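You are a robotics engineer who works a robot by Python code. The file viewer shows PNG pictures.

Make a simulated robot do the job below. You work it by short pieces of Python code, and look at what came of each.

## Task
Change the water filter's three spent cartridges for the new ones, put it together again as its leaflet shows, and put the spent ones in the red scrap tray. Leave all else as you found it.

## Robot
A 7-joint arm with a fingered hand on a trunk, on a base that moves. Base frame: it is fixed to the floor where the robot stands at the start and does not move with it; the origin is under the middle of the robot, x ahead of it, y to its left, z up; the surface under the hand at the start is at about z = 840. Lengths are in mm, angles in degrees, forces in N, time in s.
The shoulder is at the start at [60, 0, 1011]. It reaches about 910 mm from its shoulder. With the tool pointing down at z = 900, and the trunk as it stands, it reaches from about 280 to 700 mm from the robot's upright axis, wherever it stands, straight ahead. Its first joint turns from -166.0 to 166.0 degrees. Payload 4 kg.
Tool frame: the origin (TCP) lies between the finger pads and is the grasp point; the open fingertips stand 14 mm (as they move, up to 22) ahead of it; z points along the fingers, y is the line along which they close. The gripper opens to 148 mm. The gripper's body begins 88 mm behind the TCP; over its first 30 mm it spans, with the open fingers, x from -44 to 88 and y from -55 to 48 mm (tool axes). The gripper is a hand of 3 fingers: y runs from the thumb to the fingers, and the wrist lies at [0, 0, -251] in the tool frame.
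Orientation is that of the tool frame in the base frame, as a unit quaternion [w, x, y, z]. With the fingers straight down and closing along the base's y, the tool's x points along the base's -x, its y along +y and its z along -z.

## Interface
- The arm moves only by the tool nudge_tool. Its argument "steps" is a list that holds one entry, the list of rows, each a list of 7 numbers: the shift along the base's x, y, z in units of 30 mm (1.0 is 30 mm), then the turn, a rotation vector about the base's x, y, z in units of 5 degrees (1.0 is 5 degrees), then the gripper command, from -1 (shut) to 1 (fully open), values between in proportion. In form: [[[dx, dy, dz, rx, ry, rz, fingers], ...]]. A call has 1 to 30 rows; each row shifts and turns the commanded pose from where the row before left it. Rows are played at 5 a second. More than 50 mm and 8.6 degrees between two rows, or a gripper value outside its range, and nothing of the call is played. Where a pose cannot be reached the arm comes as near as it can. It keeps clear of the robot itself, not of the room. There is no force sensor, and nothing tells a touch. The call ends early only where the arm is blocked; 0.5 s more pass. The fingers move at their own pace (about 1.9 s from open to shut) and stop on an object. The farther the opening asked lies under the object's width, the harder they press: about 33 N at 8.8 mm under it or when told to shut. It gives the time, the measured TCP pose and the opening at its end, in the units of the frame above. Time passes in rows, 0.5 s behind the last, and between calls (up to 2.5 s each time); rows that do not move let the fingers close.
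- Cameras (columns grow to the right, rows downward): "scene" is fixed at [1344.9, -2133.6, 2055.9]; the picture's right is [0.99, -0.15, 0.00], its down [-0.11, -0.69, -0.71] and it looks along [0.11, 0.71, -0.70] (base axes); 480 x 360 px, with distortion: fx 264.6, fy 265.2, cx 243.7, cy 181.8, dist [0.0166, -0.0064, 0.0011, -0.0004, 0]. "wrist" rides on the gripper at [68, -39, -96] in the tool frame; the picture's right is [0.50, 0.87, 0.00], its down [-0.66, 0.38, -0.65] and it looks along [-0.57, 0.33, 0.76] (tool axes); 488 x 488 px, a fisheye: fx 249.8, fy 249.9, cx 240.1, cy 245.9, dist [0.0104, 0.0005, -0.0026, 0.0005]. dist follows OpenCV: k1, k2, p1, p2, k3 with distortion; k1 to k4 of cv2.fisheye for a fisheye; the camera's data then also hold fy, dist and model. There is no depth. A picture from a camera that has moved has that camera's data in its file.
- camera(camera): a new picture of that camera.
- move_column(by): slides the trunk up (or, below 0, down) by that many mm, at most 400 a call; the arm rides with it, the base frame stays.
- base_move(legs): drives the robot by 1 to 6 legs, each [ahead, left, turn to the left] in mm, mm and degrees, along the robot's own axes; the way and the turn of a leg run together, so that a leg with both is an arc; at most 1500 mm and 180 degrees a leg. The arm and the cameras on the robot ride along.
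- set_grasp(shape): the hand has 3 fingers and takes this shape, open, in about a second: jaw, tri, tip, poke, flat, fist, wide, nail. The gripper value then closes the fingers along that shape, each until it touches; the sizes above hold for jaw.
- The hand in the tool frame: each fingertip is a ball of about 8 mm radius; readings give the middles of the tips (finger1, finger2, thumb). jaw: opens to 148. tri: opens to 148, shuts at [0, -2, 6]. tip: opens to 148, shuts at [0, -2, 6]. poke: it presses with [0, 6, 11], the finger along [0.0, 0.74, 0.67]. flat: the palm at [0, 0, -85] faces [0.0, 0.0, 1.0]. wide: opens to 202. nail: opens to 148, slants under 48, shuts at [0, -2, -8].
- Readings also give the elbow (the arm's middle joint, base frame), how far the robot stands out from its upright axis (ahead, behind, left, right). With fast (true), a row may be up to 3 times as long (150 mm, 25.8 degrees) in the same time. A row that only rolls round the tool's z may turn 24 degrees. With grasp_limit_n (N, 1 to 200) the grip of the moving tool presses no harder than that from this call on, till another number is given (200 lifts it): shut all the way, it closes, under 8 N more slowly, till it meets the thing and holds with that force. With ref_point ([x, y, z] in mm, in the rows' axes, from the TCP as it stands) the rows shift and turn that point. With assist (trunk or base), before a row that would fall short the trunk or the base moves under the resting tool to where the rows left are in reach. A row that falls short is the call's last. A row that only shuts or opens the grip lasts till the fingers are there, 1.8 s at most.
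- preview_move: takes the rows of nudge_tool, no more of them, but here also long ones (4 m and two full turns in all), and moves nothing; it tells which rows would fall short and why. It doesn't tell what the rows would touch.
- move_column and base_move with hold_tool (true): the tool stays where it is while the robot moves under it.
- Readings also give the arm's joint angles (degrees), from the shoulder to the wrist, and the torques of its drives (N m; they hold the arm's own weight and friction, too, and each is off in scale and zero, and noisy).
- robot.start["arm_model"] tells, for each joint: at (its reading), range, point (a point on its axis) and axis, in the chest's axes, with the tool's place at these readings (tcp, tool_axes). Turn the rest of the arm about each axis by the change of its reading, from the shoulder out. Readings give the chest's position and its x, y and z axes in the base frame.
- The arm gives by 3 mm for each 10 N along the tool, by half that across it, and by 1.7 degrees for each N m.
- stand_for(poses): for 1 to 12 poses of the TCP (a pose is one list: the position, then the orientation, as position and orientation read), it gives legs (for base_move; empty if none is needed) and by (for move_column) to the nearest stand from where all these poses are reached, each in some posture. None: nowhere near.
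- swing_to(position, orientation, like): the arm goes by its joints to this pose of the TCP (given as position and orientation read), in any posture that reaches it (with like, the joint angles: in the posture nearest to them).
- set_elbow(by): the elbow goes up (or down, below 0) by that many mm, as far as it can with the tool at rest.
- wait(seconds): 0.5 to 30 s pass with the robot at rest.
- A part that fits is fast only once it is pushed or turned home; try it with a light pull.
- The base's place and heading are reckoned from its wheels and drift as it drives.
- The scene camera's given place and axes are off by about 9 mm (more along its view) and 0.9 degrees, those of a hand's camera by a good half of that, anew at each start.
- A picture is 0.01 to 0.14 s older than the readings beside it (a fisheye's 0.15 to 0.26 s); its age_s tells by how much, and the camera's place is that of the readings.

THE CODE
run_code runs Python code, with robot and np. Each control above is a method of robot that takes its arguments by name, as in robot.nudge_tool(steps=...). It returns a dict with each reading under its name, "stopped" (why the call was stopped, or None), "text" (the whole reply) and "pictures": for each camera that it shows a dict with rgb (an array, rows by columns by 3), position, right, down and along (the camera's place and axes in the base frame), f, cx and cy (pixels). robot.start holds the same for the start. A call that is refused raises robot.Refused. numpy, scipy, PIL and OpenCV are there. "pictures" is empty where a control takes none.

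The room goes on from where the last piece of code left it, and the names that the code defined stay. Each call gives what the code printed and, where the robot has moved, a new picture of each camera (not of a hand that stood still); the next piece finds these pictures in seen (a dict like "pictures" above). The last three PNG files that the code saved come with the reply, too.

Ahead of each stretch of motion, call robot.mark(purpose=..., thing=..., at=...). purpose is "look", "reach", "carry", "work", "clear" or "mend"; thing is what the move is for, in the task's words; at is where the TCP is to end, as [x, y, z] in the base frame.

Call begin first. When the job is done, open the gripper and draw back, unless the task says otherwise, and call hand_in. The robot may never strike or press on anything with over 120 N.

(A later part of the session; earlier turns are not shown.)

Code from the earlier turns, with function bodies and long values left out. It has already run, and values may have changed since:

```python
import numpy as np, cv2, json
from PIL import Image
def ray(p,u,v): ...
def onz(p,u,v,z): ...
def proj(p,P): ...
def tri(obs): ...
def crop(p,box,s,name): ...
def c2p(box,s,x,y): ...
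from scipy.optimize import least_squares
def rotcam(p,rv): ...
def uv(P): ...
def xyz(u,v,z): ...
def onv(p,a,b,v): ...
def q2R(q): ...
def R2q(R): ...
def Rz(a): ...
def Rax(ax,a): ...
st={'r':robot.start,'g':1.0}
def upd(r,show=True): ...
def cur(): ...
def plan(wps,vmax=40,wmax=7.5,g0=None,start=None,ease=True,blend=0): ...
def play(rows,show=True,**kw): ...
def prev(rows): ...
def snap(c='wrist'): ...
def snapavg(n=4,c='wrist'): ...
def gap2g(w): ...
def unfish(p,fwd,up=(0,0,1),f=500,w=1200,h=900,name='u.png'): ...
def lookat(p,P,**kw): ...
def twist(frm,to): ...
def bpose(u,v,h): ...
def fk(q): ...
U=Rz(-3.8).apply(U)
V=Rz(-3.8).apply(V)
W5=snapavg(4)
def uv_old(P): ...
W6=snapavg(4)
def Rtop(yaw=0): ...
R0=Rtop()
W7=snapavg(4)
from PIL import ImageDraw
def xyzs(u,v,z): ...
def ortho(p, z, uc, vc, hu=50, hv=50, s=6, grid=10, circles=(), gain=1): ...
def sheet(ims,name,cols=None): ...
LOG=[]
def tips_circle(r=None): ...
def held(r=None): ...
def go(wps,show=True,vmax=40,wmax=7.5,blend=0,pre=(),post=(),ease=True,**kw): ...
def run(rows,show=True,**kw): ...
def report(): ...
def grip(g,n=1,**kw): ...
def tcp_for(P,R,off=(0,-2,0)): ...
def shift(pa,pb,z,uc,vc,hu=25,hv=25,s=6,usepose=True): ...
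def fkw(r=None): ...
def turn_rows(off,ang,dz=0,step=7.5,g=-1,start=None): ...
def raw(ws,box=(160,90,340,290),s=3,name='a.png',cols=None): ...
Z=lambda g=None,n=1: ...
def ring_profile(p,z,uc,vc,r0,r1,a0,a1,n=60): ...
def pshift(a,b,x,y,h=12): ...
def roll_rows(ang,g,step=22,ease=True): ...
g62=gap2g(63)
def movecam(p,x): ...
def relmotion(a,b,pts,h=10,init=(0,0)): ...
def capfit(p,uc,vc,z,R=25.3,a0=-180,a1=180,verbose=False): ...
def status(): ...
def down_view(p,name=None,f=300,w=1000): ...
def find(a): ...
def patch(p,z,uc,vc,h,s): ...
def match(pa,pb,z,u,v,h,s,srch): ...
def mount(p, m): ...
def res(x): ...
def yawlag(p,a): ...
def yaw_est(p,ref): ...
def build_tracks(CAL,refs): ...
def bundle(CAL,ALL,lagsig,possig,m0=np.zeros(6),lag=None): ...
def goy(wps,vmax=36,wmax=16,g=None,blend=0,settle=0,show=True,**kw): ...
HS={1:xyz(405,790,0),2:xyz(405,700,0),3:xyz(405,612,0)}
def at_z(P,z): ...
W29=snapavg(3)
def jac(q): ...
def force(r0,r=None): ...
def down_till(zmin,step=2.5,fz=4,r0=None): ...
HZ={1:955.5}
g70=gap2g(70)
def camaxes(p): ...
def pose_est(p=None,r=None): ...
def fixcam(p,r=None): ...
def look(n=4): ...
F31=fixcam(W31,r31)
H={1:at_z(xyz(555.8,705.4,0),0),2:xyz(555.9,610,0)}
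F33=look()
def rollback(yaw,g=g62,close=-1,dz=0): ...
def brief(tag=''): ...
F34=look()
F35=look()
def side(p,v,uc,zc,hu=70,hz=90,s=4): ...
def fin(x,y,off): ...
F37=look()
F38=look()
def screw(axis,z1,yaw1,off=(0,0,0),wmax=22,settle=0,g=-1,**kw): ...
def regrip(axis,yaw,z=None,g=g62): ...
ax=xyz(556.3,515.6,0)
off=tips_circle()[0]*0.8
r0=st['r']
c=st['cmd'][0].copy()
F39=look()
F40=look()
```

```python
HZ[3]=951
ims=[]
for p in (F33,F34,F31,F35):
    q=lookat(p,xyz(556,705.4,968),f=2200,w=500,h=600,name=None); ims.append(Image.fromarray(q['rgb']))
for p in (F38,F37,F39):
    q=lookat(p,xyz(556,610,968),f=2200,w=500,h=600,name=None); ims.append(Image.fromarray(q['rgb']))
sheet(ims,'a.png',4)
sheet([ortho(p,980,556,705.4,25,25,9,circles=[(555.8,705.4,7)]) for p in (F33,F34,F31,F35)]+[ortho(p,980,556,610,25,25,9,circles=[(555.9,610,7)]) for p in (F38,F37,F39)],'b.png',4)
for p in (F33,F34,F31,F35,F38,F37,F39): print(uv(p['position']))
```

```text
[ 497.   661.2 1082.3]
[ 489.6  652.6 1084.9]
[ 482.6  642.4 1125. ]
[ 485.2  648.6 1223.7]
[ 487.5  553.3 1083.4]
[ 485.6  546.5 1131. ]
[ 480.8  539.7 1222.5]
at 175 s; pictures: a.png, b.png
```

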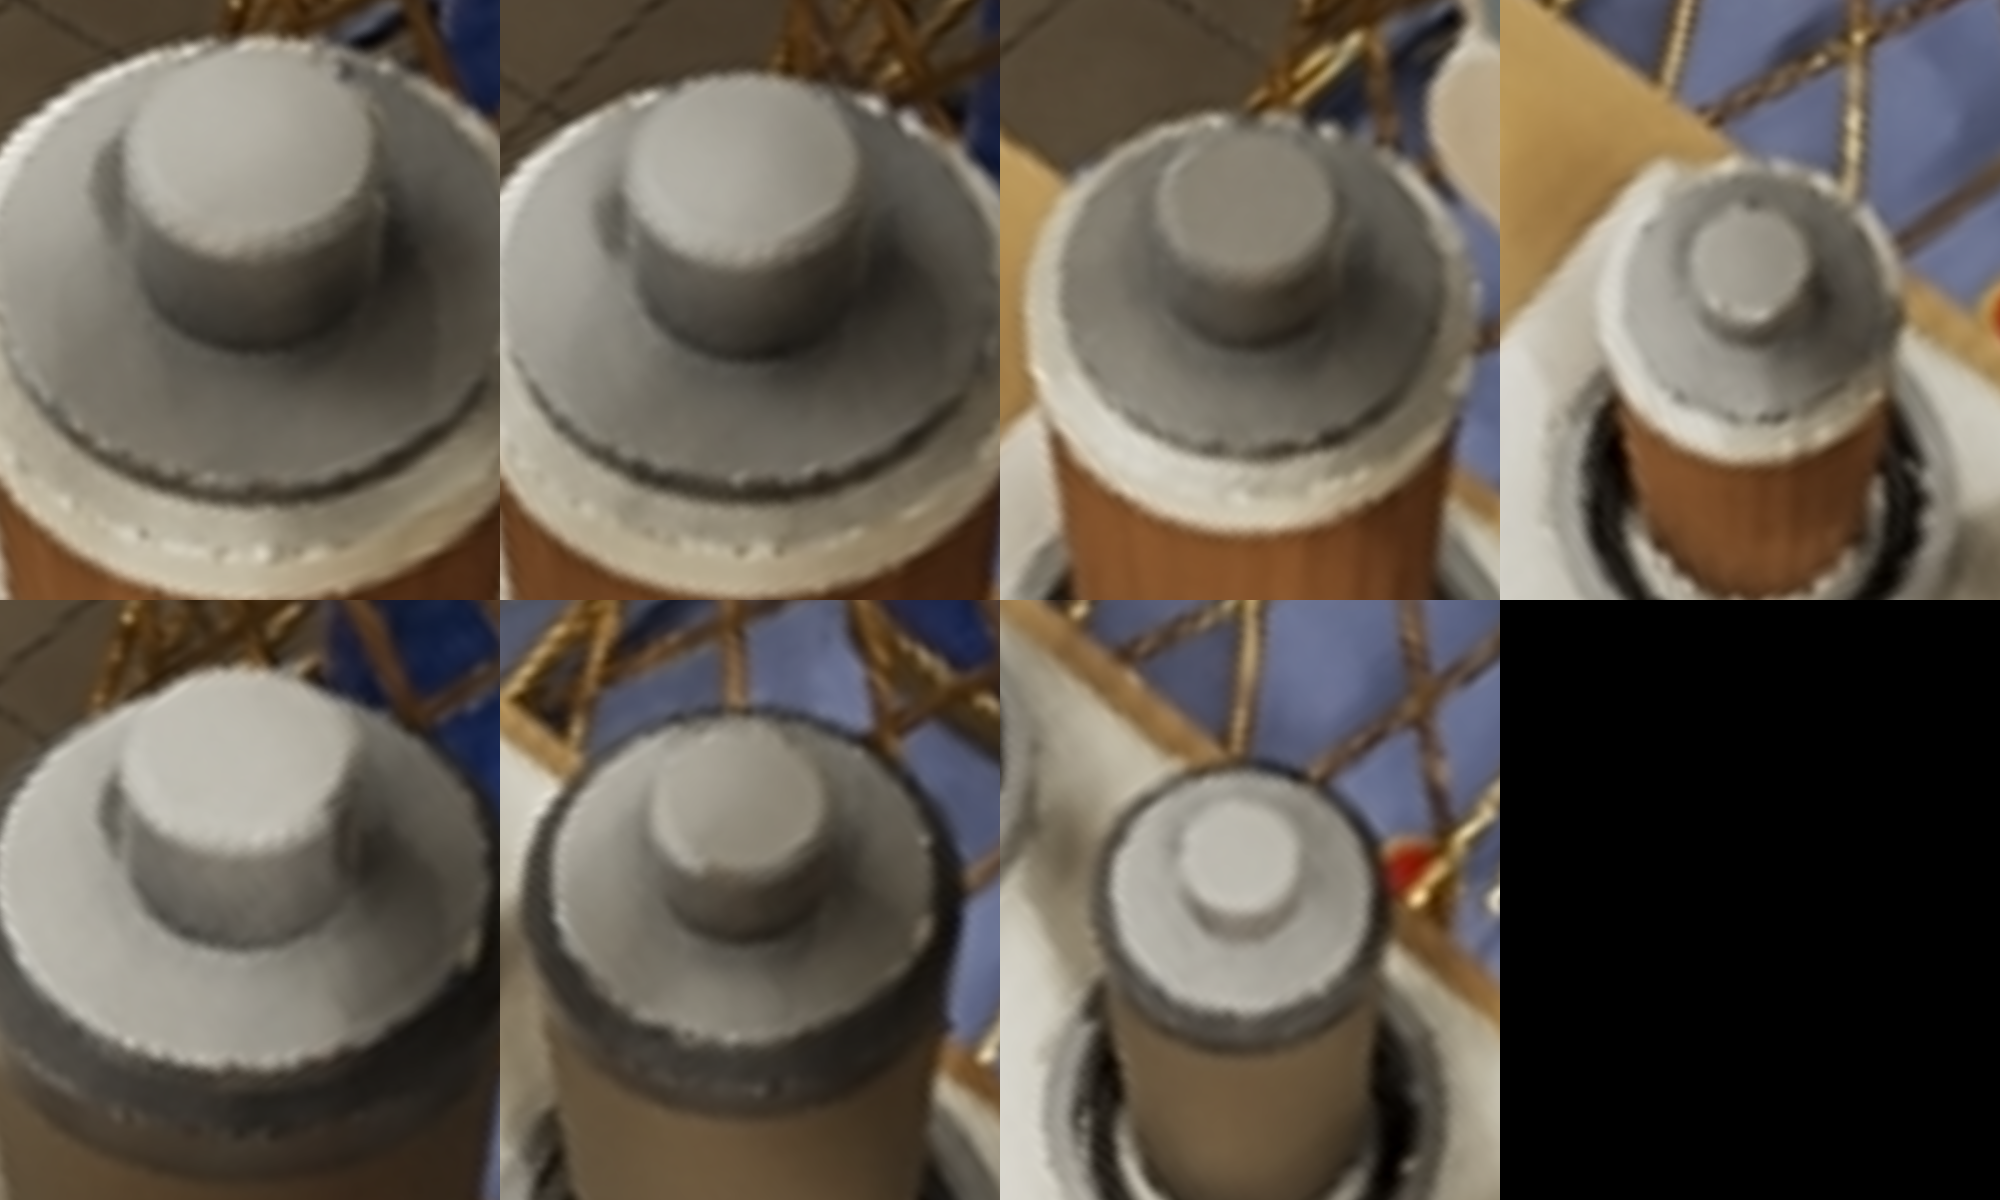

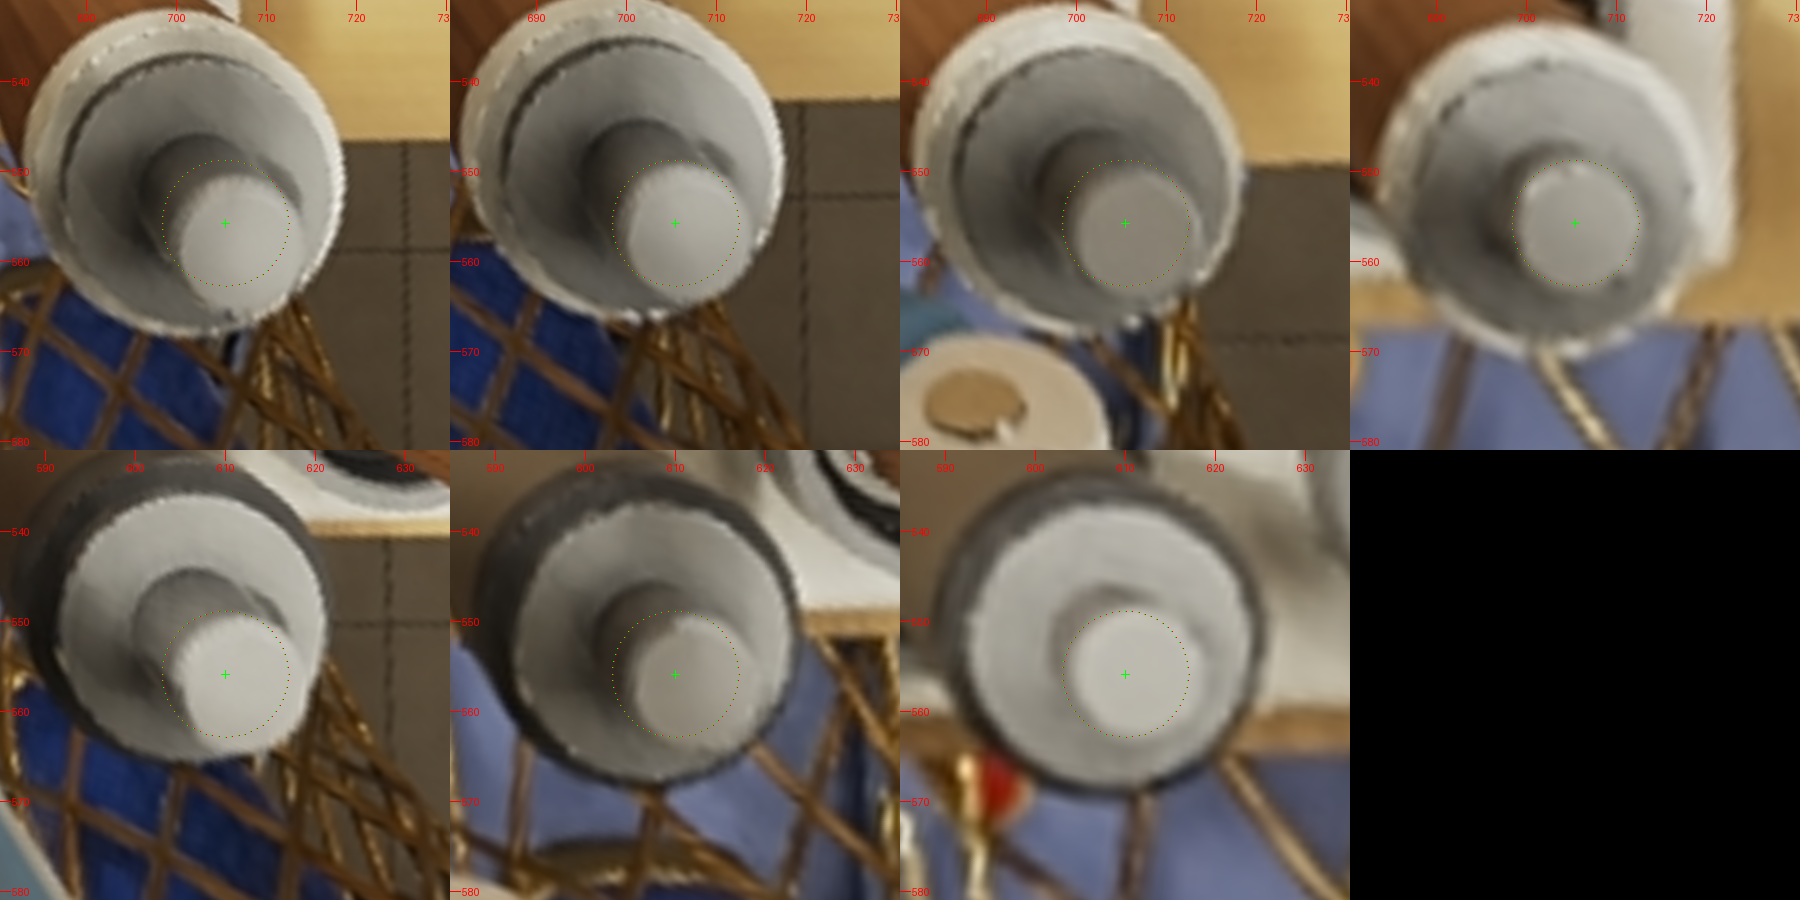

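```python
def overlay(p,box,s,curves=(),balls=()):
    im=Image.fromarray(np.clip(p['rgb'],0,255).astype(np.uint8)).crop(box).resize((int((box[2]-box[0])*s),int((box[3]-box[1])*s)),Image.BICUBIC); d=ImageDraw.Draw(im)
    cur_=list(curves)
    for c,R in balls:
        a=c-p['position']; D=np.linalg.norm(a); a/=D; e1=np.cross(a,[0,0,1.]); e1/=np.linalg.norm(e1); e2=np.cross(a,e1); t=np.radians(np.arange(0,360,8))[:,None]
        cur_.append(c+R*(np.cos(t)*e1+np.sin(t)*e2))
    for k,cv in enumerate(cur_):
        for x,y in proj(p,cv):
            X=(x+.5-box[0])*s-.5;Y=(y+.5-box[1])*s-.5; d.rectangle([X-.5,Y-.5,X+.5,Y+.5],fill=['red','lime','yellow','cyan','magenta'][k%5])
    return im
def circ(c,R,n=45,ax=None):
    t=np.radians(np.arange(n)*360/n)[:,None]; e1,e2=U,V
    if ax is not None: ax=np.array(ax,float)/np.linalg.norm(ax); e1=np.cross(V,ax); e1/=np.linalg.norm(e1); e2=np.cross(ax,e1)
    return np.array(c)+R*(np.cos(t)*e1+np.sin(t)*e2)
def tipsw(p): return [p['tcp']+p['R'].apply(t) for t in p['r']['fingertips']]
sheet([overlay(p,(130,160,360,320),5,balls=[(t,8) for t in tipsw(p)]) for p in (F31,F37)],'a.png',1)
F29=fixcam(W29,[l[0] for l in LOG if abs(l[0]['time']-89.0)<.05][0])
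sheet([ortho(F29,853,445,895,20,20,12,5),ortho(W7,853,445,895,20,20,12,5),ortho(W6,853,445,895,20,20,12,5),ortho(W6,853,310,895,20,20,12,5),ortho(W5,853,255,895,20,20,12,5),ortho(W6,853,285,995,20,20,12,5)],'b.png',3)
```

```text
at 175 s; pictures: a.png, b.png
```

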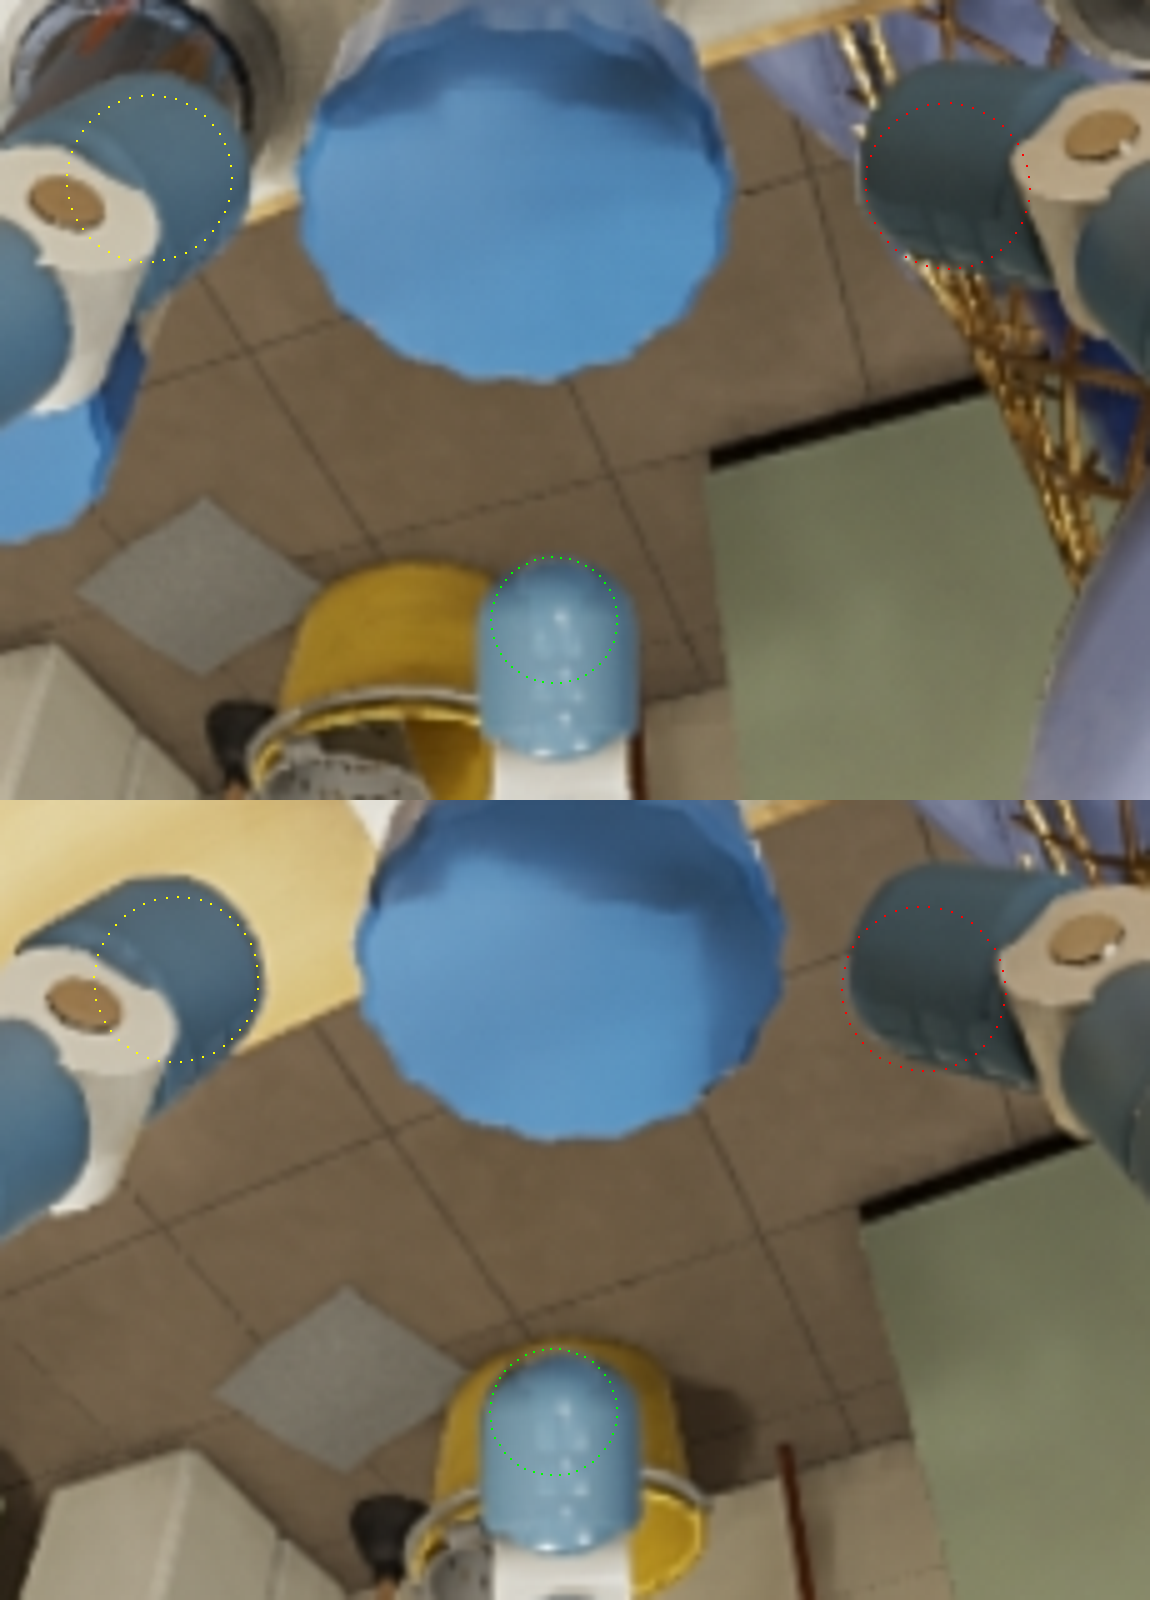

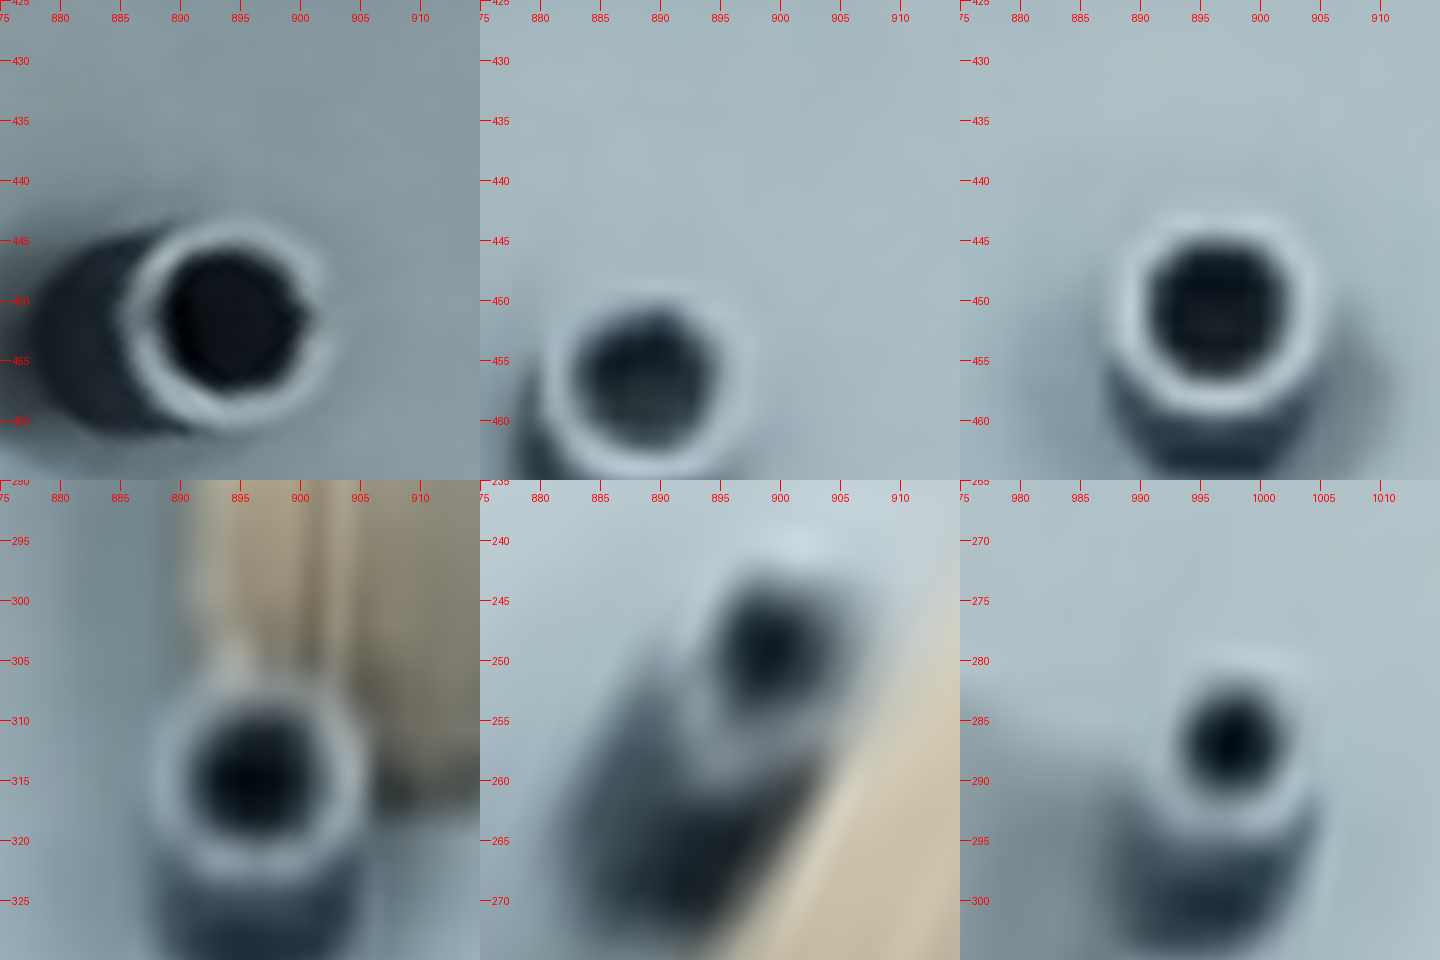

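```python
robot.mark(purpose="clear",thing="third housing",at=[float(x) for x in at_z(HS[3],1000)])
run([[0,0,1.5/30,0,0,0,-1],[0,0,0,0,0,0,g70]],False)
robot.mark(purpose="reach",thing="first cartridge's plug",at=[float(x) for x in at_z(H[1],986)])
goy([(at_z(HS[3],1000),0,None,22),(at_z(HS[3]+40*U+25*V,1030),0,gap2g(60),30),(at_z(H[1],1025),0,gap2g(30),30),(at_z(H[1],1001),0,gap2g(26),15)],blend=0.8,settle=3); F41=look(); status()
sheet([ortho(F41,982,556,705.4,25,25,14,5,circles=[(555.8,705.4,7)]),overlay(F41,(180,170,300,290),5.8,balls=[(t,8) for t in tipsw(F41)])],'a.png'); print(uv(F41['tcp']))
```

```text
t 179.2 uv [ 556.4  706.  1000.4] err uvz [ 0.6  0.6 -0.6] rot err [0.15, 0.21, 0.42] gap 25.5 stop None
  q [-37.6, 10.1, -6.1, 129.5, 1.2, 40.4, -30.0] tq [0.33, -9.88, 0.11, -4.63, -0.04, 0.03, 0.02]
  tips [[17.5, 10.3, 6.4], [-17.7, 11.3, 5.4], [0.2, -20.7, 5.9]] centre(tool) [-0.4 -0.   5.9] R 20.68 centre uv [556.  706.2 994.5]
  fk [555.3 706.9 998.5] cmd z 1001.0
[555.7 706.5 999. ]
at 179 s; pictures: scene, wrist, a.png
```

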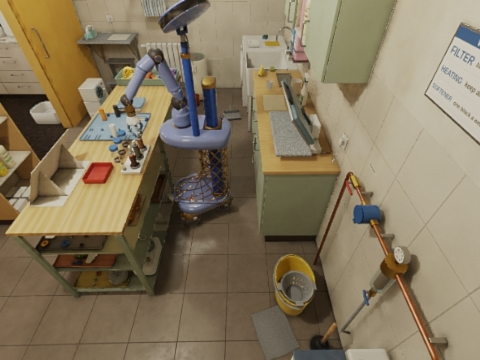

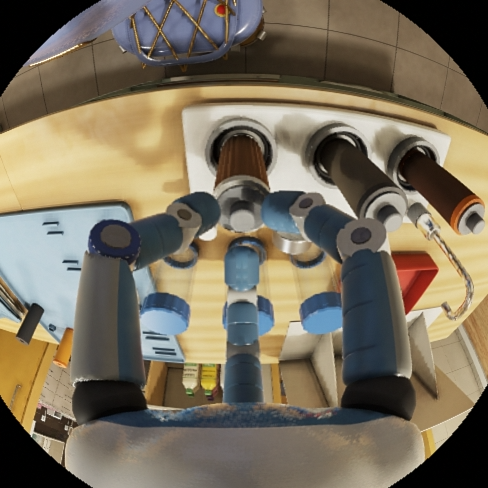

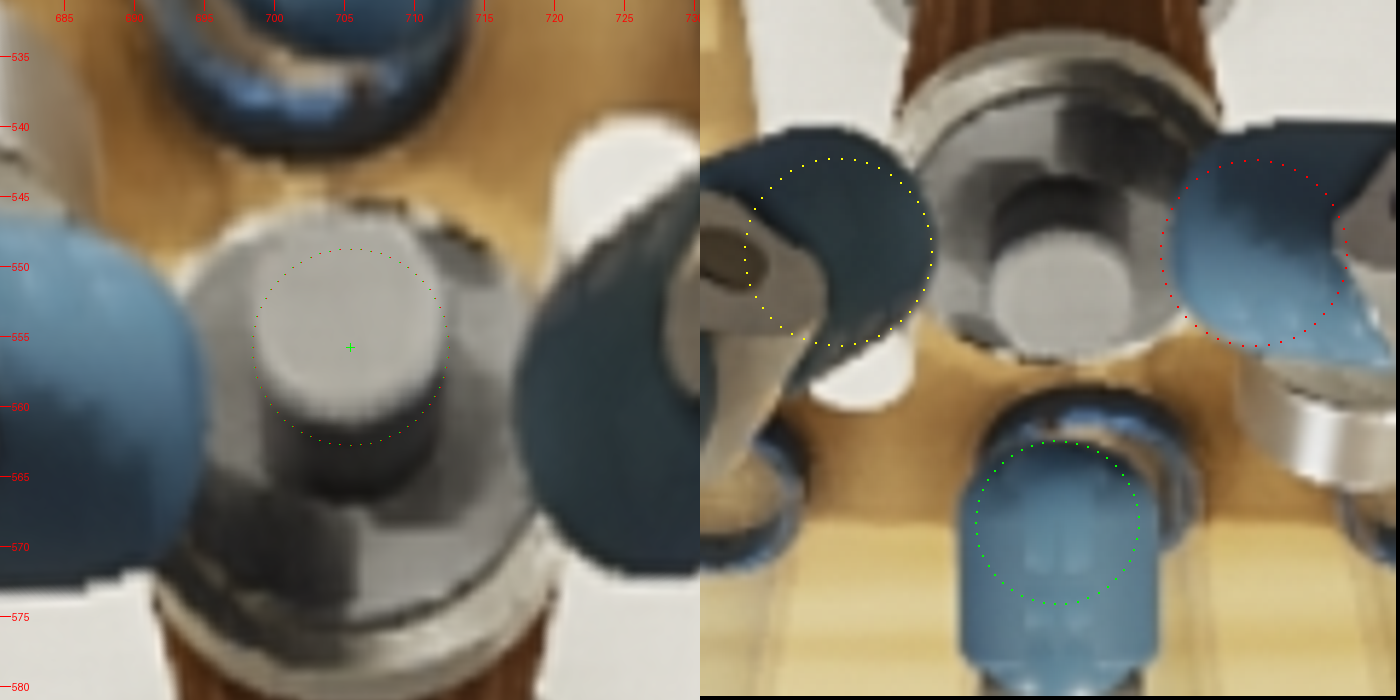

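```python
p=st['cmd'][0]-0.8*V
goy([(at_z(p,991),0,gap2g(21),6)],show=False,settle=1); brief('above'); r0=st['r']
down_till(984,1.5,3.0); F42=look(); brief()
overlay(F42,(180,170,300,290),7,balls=[(t,8) for t in tipsw(F42)]).save('a.png')
```

```text
above t 180.5 fk [555.3 706.6 989.1] cmd [555.8 704.6 991. ] tips c [-0.6 -0.9  5.5] R 18.5 j7 -30.2 tq [0.35, -9.87, 0.12, -4.16, 0.03, 0.07, -0.05] None
  cmd 989.5 fk [555.3 705.9 987.7] F [-0.3  0.1  3.8] M [-0.06, -0.26, 0.04]
 t 181.3 fk [555.3 705.9 987.7] cmd [555.8 704.6 989.5] tips c [-0.6 -0.9  5.3] R 18.5 j7 -30.3 tq [0.29, -8.81, 0.22, -3.3, -0.03, -0.08, -0.01] None
at 181 s; pictures: scene, wrist, a.png
```

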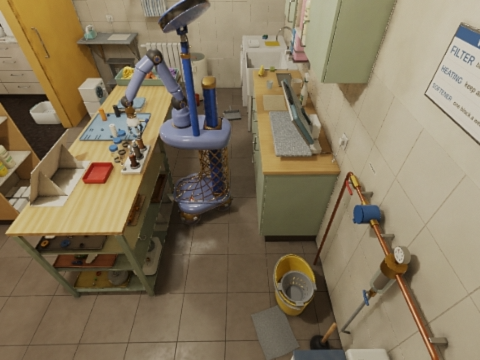

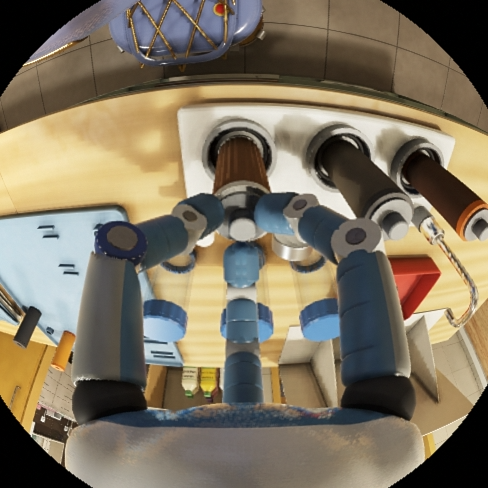

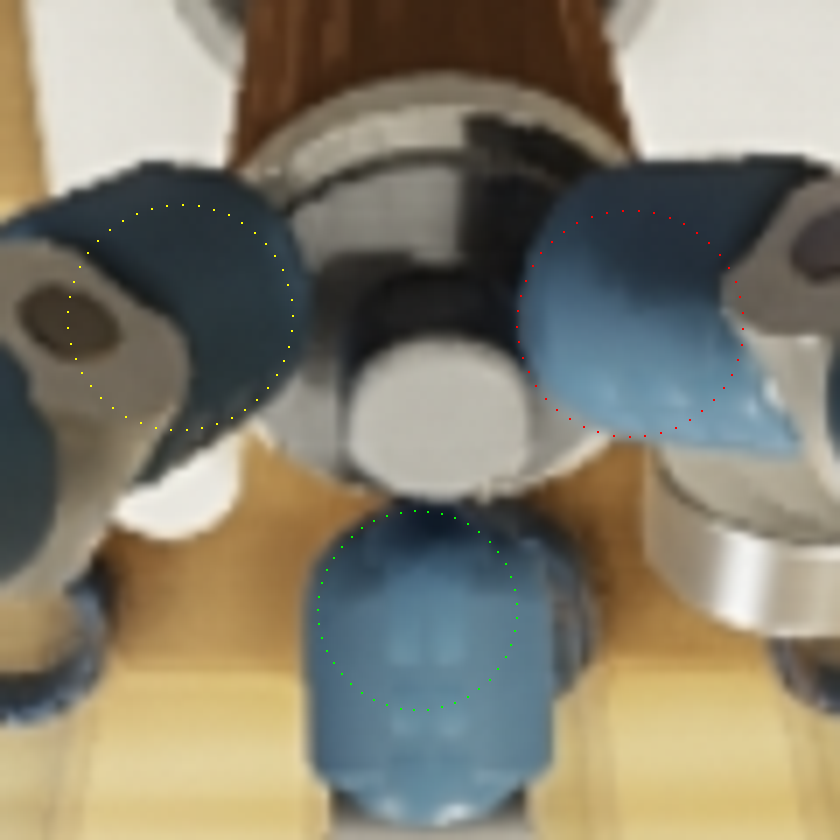

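```python
grip(-1,2,grasp_limit_n=10,show=False); brief('grip'); print(force(r0)); F43=look()
robot.mark(purpose="carry",thing="first cartridge's plug",at=[float(x) for x in xyz(451,894,872)])
goy([(st['cmd'][0]+[0,0,4],None,None,2)],show=False,settle=2); brief('up'); print(force(r0)); F44=look()
sheet([overlay(p,(190,120,290,270),6) for p in (F43,F44)],'a.png')
```

```text
grip t 182.3 fk [554.5 706.1 988.6] cmd [555.8 704.6 989.5] tips c [-1.7  0.7  6.3] R 15.0 j7 -30.2 tq [-0.7, -7.55, 0.28, -3.21, 0.06, -0.13, 0.02] None
(array([0.4, 2.4, 6.9]), array([-0.5, -0.1,  0.1]))
up t 183.4 fk [554.3 706.1 990.8] cmd [555.8 704.6 993.5] tips c [-2.2  0.3  5.9] R 14.7 j7 -30.1 tq [0.08, -9.86, 0.21, -4.57, -0.02, 0.04, 0.02] None
(array([ 0.5,  1.1, -0.4]), array([-0.4,  0. ,  0.1]))
at 183 s; pictures: scene, wrist, a.png
```

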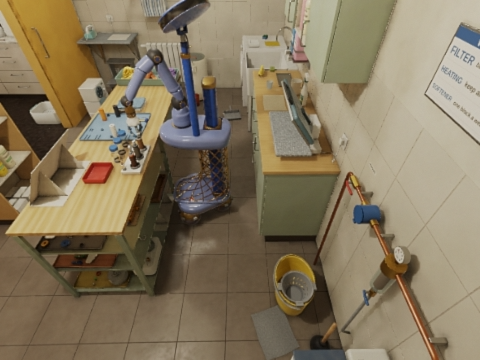

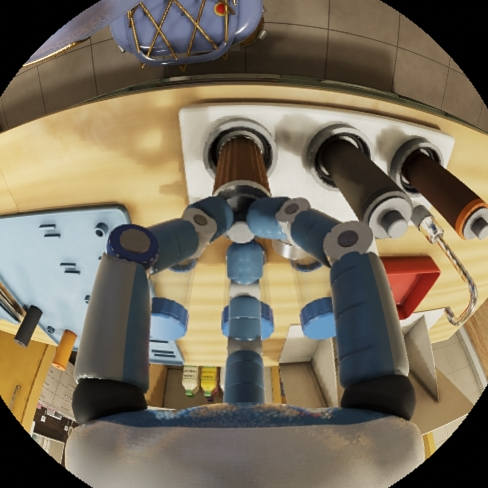

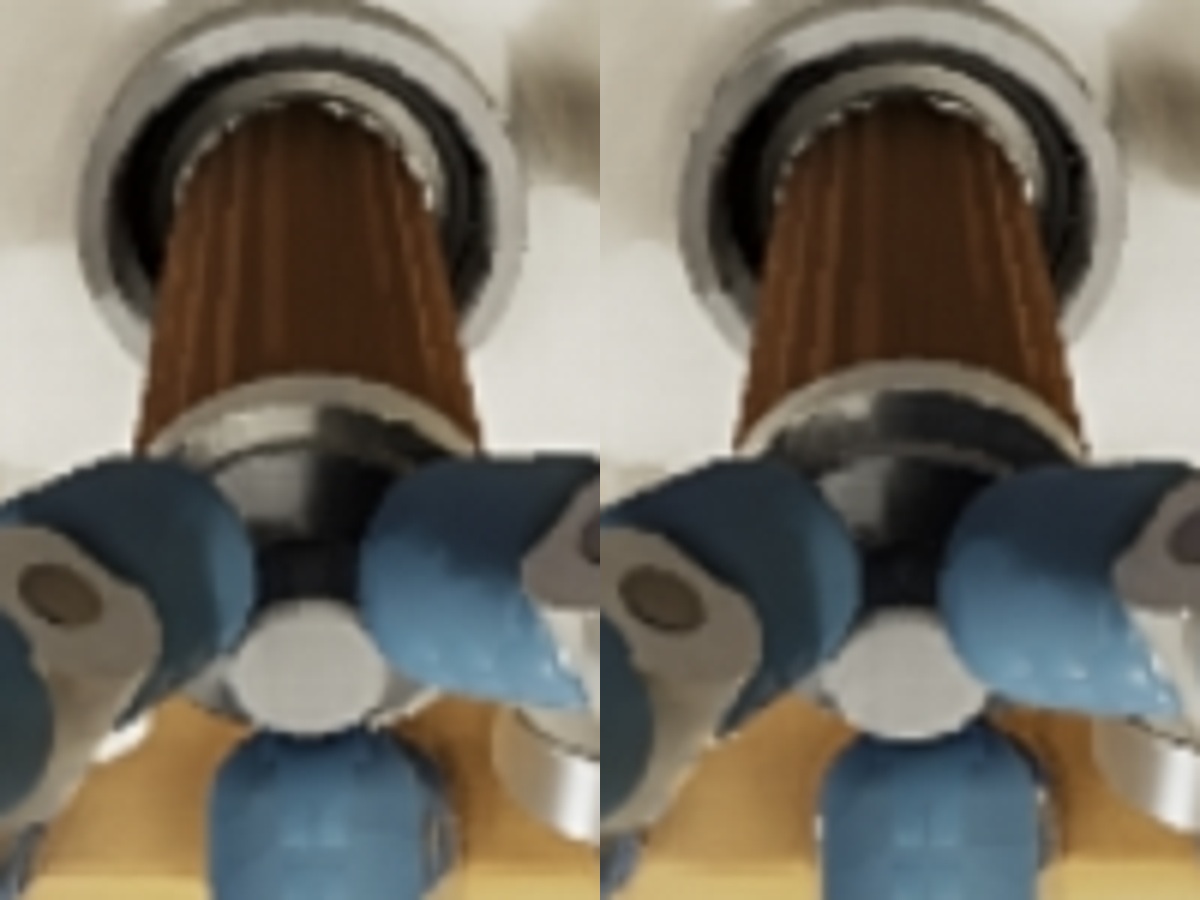

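```python
goy([(st['cmd'][0]+[0,0,12],None,None,6),(st['cmd'][0]+[0,0,30],None,None,12)],show=False,settle=2); brief('up'); print(force(r0)); F45=look()
sheet([overlay(p,(190,120,290,270),6) for p in (F44,F45)],'a.png')
```

```text
up t 184.9 fk [ 555.2  706.  1021. ] cmd [ 555.8  704.6 1023.5] tips c [-2.2  0.3  5.9] R 14.7 j7 -29.3 tq [0.09, -9.48, 0.2, -5.07, -0.04, 0.09, 0.02] None
(array([ 1.9,  1.9, -0.7]), array([-0.6,  0.4,  0.1]))
at 185 s; pictures: scene, wrist, a.png
```

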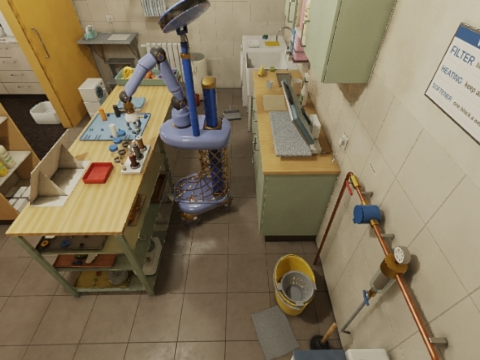

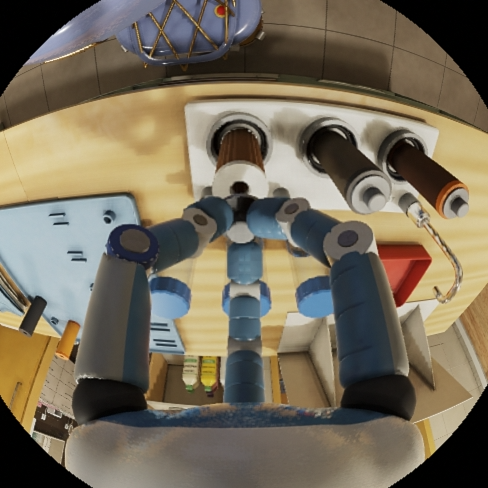

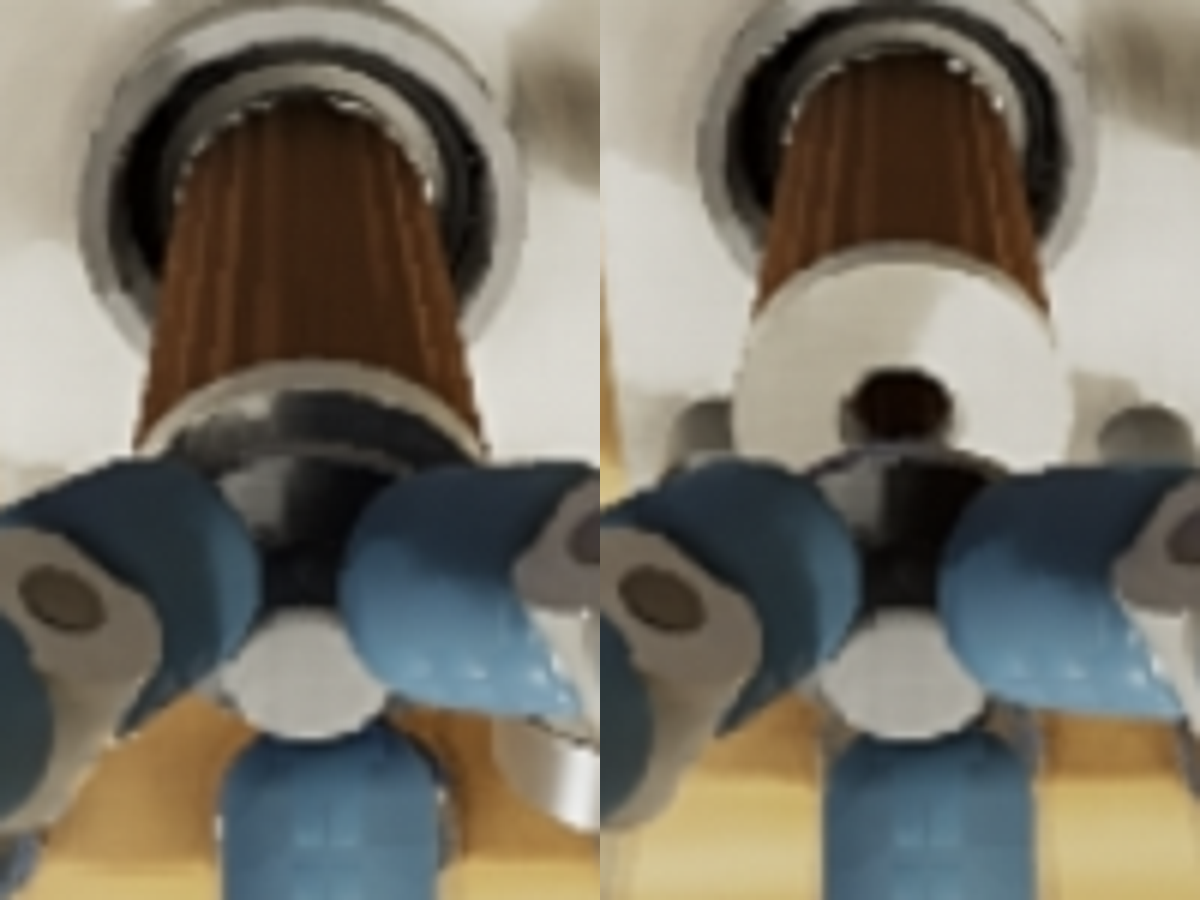

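```python
def edgepts(p,z,uc,vc,R,dr,arcs,sign=0,chan=None,n=1):
    """subpixel edge points along radii of a circle at height z; sign>0: brighter outward"""
    out=[]
    for a0,a1 in arcs:
        k=max(3,int(abs(a1-a0)/5*n)); rs,an,I=ring_profile(p,z,uc,vc,R-dr,R+dr,a0,a1,k)
        G=I.mean(-1) if chan is None else I@np.array(chan,np.float32)
        G=cv2.GaussianBlur(G.astype(np.float32),(0,0),2.0,sigmaY=0.3); D=np.gradient(G,axis=1); D=D*sign if sign else np.abs(D)
        for a,d in zip(an,D):
            i=d.argmax()
            if 1<i<len(rs)-2: out.append((uc+rs[i]*np.cos(a),vc+rs[i]*np.sin(a),d[i]))
    return np.array(out)
def fitcirc(E,R=None):
    x0=[E[:,0].mean(),E[:,1].mean(),10]; A=np.c_[2*E[:,:2],np.ones(len(E))]; s=np.linalg.lstsq(A,(E[:,:2]**2).sum(1),rcond=None)[0]; x0=[s[0],s[1],np.sqrt(s[2]+s[0]**2+s[1]**2)]
    r=least_squares(lambda x:np.r_[np.hypot(E[:,0]-x[0],E[:,1]-x[1])-(R or x[2]),1e-3*(x[2]-x0[2])],x0,loss='soft_l1',f_scale=.2)
    return np.array([r.x[0],r.x[1],R or r.x[2],np.median(np.abs(r.fun))])
def findc(p,z,uc,vc,R,dr=2.5,arcs=((0,360),),sign=0,chan=None,fixR=False,it=2):
    for i in range(it):
        f=fitcirc(edgepts(p,z,uc,vc,R,dr,arcs,sign,chan),R if fixR else None); uc,vc,R=f[:3]; dr=max(1.2,dr*.6)
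    return f
def r2(x): return np.round(x,2).tolist()
def intool(p,P): return p['R'].inv().apply(np.array(P)-p['tcp'])
b=findc(F45,972,555.5,705.7,5.5,arcs=[(-110,110)],sign=1); o=findc(F45,972,555.5,705.7,18,arcs=[(60,110),(-110,-60)])
print('bore',r2(b),'tcp',uv(F45['tcp']),'in tool',intool(F45,xyz(b[0],b[1],972)))
k=findc(F45,F45['tcp'][2]-4,555,705.7,6.6,arcs=[(-40,40),(120,240)],sign=-1); print('knob',r2(k),intool(F45,xyz(k[0],k[1],F45['tcp'][2]-4)))
ra29=findc(F29,853,451.5,894.3,6,sign=1); print('ring',r2(ra29))
RA=xyz(451.5,894.3,853)
PO=np.array([-2.0,0.3,0])
goy([(at_z(RA+25*U-45*V,1000),0),(at_z(RA-R0.apply(PO),960),0),(at_z(RA-R0.apply(PO),897),0,None,22)],blend=0.8,show=False,settle=3); brief(); F46=look()
sheet([ortho(F45,972,555.5,705.7,25,25,12,5,circles=[b[:3]]),ortho(F46,853,451.5,894.3,25,25,12,5,circles=[(451.5,894.3,6)])],'a.png')
```

```text
bore [555.52, 705.98, 6.28, 0.14] tcp [ 555.3  705.5 1021.2] in tool [ 0.2 -0.5 49.2]
knob [554.85, 704.89, 6.88, 0.2] [-0.   0.8  4. ]
ring [451.68, 894.29, 6.16, 0.18]
 t 187.8 fk [453.  897.5 894.4] cmd [453.4 893.6 897. ] tips c [-2.9 -0.1  6.2] R 14.4 j7 -74.2 tq [0.28, -14.6, -0.58, -3.44, -0.06, 0.01, 0.04] None
at 188 s; pictures: scene, wrist, a.png
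```

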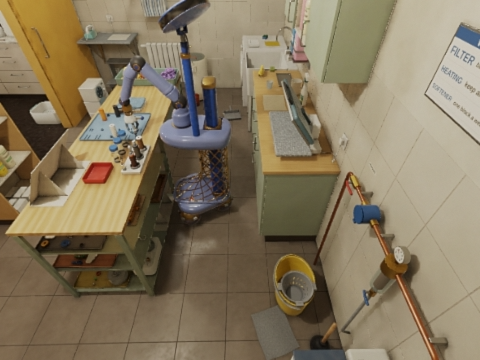

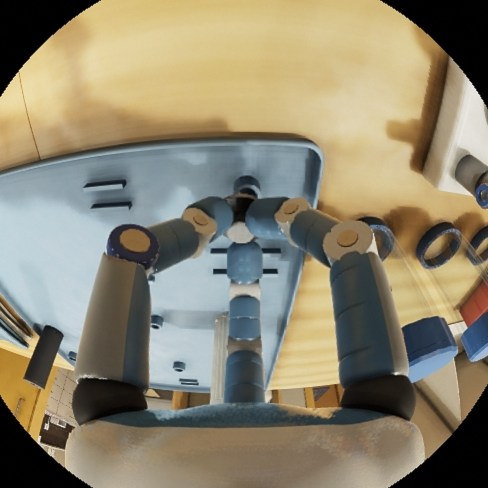

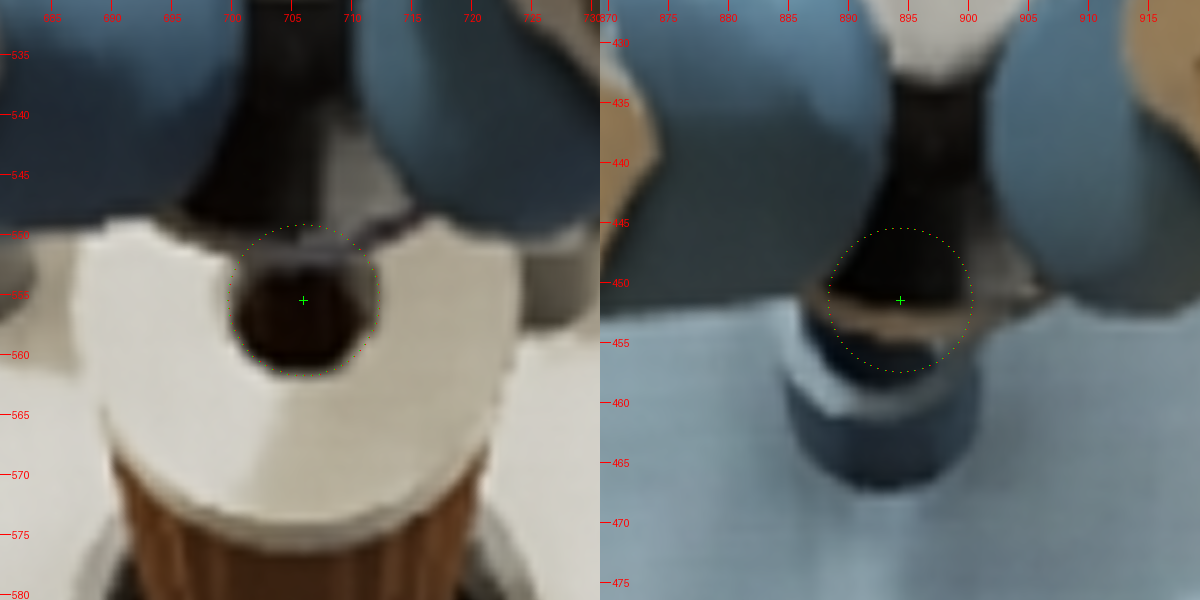

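```python
for r,p,R in LOG[-42:]:
    f,Rf=pose_est(None,r); e=f-p; er=np.degrees((Rf*R.inv()).as_rotvec()); print(r['time'],uv(p),'err',np.array([e@U,e@V,e[2]]),r2([er@U,er@V,er[2]]))
print(uv(F46['tcp']),st['r']['text'])
```

```text
90.0 [405. 790. 957.] err [-0.7  1.  -1.5] [0.34, -0.03, 0.35]
90.5 [405. 790. 954.] err [0.8 1.1 0.6] [0.29, 0.04, 0.37]
91.7 [405. 790. 954.] err [ 0.5  1.2 -1.4] [0.32, -0.03, 0.38]
95.1 [ 557.   615.5 1030. ] err [-0.5  0.5 -1.6] [-0.17, 0.09, 0.29]
96.4 [555.9 610.  987. ] err [ 0.2  0.2 -0.6] [0.1, -0.05, 0.49]
98.2 [555.9 610.  987. ] err [ 0.4 -0.4 -1.3] [0.14, -0.16, 0.59]
99.6 [555.9 610.  985.2] err [ 0.3 -0.6  0.3] [0.06, -0.1, 0.1]
103.3 [555.9 610.  987.5] err [ 0.3 -1.3 -0.8] [0.08, -0.06, 0.56]
109.2 [555.9 610.  987.5] err [-0.7 -0.4 -1.1] [-0.12, -0.02, 0.32]
113.3 [555.9 610.  989.3] err [-0.9 -0.7 -0.9] [-0.12, 0.04, 0.66]
119.3 [555.9 610.  989.3] err [-0.1  0.   0. ] [-0.21, 0.22, 0.31]
123.5 [555.9 610.  993. ] err [-0.7  0.3 -0.1] [-0.12, -0.18, 0.58]
124.0 [555.9 610.  996.5] err [-0.6  0.7 -0.3] [-0.12, -0.18, 0.37]
126.7 [ 555.9  610.  1128. ] err [-1.2  1.8 -0.4] [-0.16, -0.11, 0.29]
130.4 [405. 700. 959.] err [-0.9 -0.  -0.8] [0.33, 0.29, 0.32]
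131.0 [405. 700. 956.] err [-0.6  0.3 -0.7] [0.33, 0.29, 0.31]
131.5 [405. 700. 953.] err [-1.3 -1.4 -0.5] [0.29, 0.33, 0.41]
132.2 [405. 700. 950.] err [-1.6 -0.1  1.8] [0.18, -0.09, 0.36]
133.6 [405. 700. 952.] err [ 0.1 -0.5 -1. ] [0.26, -0.17, 0.41]
137.2 [ 557.  515. 1035.] err [-0.6 -1.6 -0.2] [-0.27, 0.2, 0.14]
138.6 [556.2 515.4 987. ] err [-0.  -0.5 -0.1] [0.01, -0.1, 0.4]
139.7 [556.2 515.4 987. ] err [-0.7 -0.5 -0.2] [-0.01, -0.05, 0.4]
141.2 [556.2 515.4 985.2] err [ 0.8 -0.3  0.3] [-0.28, 0.25, 0.11]
145.0 [556.4 515.4 987.5] err [ 0.2 -1.7 -0.2] [-0.4, 0.1, 0.01]
151.3 [556.4 516.7 987.5] err [-0.5  1.6 -1.7] [-0.23, -0.05, 0.12]
155.3 [556.  517.3 989. ] err [-0.6  1.1 -1.7] [-0.11, -0.04, 0.35]
162.0 [556.3 515.6 989. ] err [-1.5  0.4 -0.8] [-0.22, 0.23, 0.03]
166.3 [556.2 515.1 993. ] err [-0.2  1.4 -1.1] [-0.2, 0.12, 0.22]
166.9 [556.2 515.1 996.5] err [-0.6  1.6 -1.2] [-0.11, 0.15, 0.18]
169.5 [ 556.2  515.1 1128. ] err [-0.7  2.1 -2.2] [-0.11, 0.16, 0.13]
173.0 [405. 612. 957.] err [-1.6  2.8 -2.1] [0.23, 0.27, 0.35]
173.5 [405.  612.  954.5] err [-1.2  2.1 -2.7] [0.23, 0.17, 0.35]
174.0 [405. 612. 952.] err [-1.   1.5 -1.3] [0.18, 0.13, 0.39]
174.6 [405.  612.  949.5] err [-1.1  1.7  0.5] [0.23, 0.27, 0.39]
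175.9 [405. 612. 951.] err [-0.6  1.1 -2.5] [0.19, 0.19, 0.38]
179.2 [ 555.8  705.4 1001. ] err [-0.1  1.2 -1.8] [0.18, 0.2, 0.39]
180.5 [555.8 704.6 991. ] err [-0.2  1.6 -1.5] [0.15, 0.19, 0.38]
181.3 [555.8 704.6 989.5] err [-0.7  1.1 -1.2] [0.08, 0.14, 0.35]
182.3 [555.8 704.6 989.5] err [-1.2  1.3 -0.5] [0.16, 0.2, 0.38]
183.4 [555.8 704.6 993.5] err [-1.5  0.9 -2.4] [0.18, 0.26, 0.37]
184.9 [ 555.8  704.6 1023.5] err [-0.5  1.  -2.2] [0.18, 0.24, 0.33]
187.8 [453.4 893.6 897. ] err [-0.1  3.8 -2.6] [0.18, 0.22, 0.39]
[453.1 897.1 894.2] time: 187.8
position: [884.1, -308.0, 894.4]
orientation: [-0.001, 0.935, -0.353, -0.002]
finger_gap: 10.9
shape: jaw
fingertips: [[10.7, 4.8, 4.6], [-13.4, 9.8, 6.6], [-0.3, -14.3, 7.4]]
joint angles: [-8.0, 31.6, -11.8, 121.7, 12.9, 27.6, -74.2]
joint torques: [0.28, -14.6, -0.58, -3.44, -0.06, 0.01, 0.04]
elbow: [1050.8, -381.2, 1414.8]
joints allow a turn about the tool's z of: [290.0, -170.0]
trunk travel left (down, up): [-583.0, 7.0]
robot x, y, heading: [1316.9, -415.5, 167.9]
stands out: [504.0, 346.0, 331.0, 305.0]
chest position: [1316.3, -415.8, 1146.2]
chest axes: [[-0.978, 0.2085, -0.0001], [-0.2085, -0.978, -0.0001], [-0.0001, 0.0, 1.0]]
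at 188 s; pictures: none, as the robot has not moved
```

```python
def knob_in_tool(p,zt=4.0):
    z=p['tcp'][2]-zt; w=uv(p['tcp']); a=st['yaw']
    k=findc(p,z,w[0],w[1],6.8,dr=2.5,arcs=[(a-40,a+40),(a+120,a+240)],sign=-1); return intool(p,xyz(k[0],k[1],z)),k
kt,k=knob_in_tool(F46); print(kt,r2(k))
ro=findc(F46,854,453,893,8.6,dr=1.5,arcs=[(-25,25)],sign=-1,fixR=False,it=1)
E=edgepts(F46,854,453,893,6.1,1.5,[(-70,30)],1); print('bore',r2(fitcirc(E,6.15)))
E=edgepts(F46,841,453,893,8.8,2,[(-75,75)],1); print('foot',r2(fitcirc(E)))
E=edgepts(F29,854,451.7,893.6,8.8,1.5,[(-140,-40)],-1); print('outer29',r2(fitcirc(E)))
sheet([ortho(F46,854,453,893,16,16,20,2,circles=[(453,893,6.15),(453,893,8.8)]),overlay(F46,(210,165,280,250),7.5)],'a.png')
```

```text
[-0.   0.8  4. ] [452.65, 896.38, 6.82, 0.13]
bore [453.44, 892.78, 6.15, 0.1]
foot [453.03, 892.66, 8.96, 0.09]
outer29 [451.94, 892.58, 8.09, 0.09]
at 188 s; pictures: a.png
```

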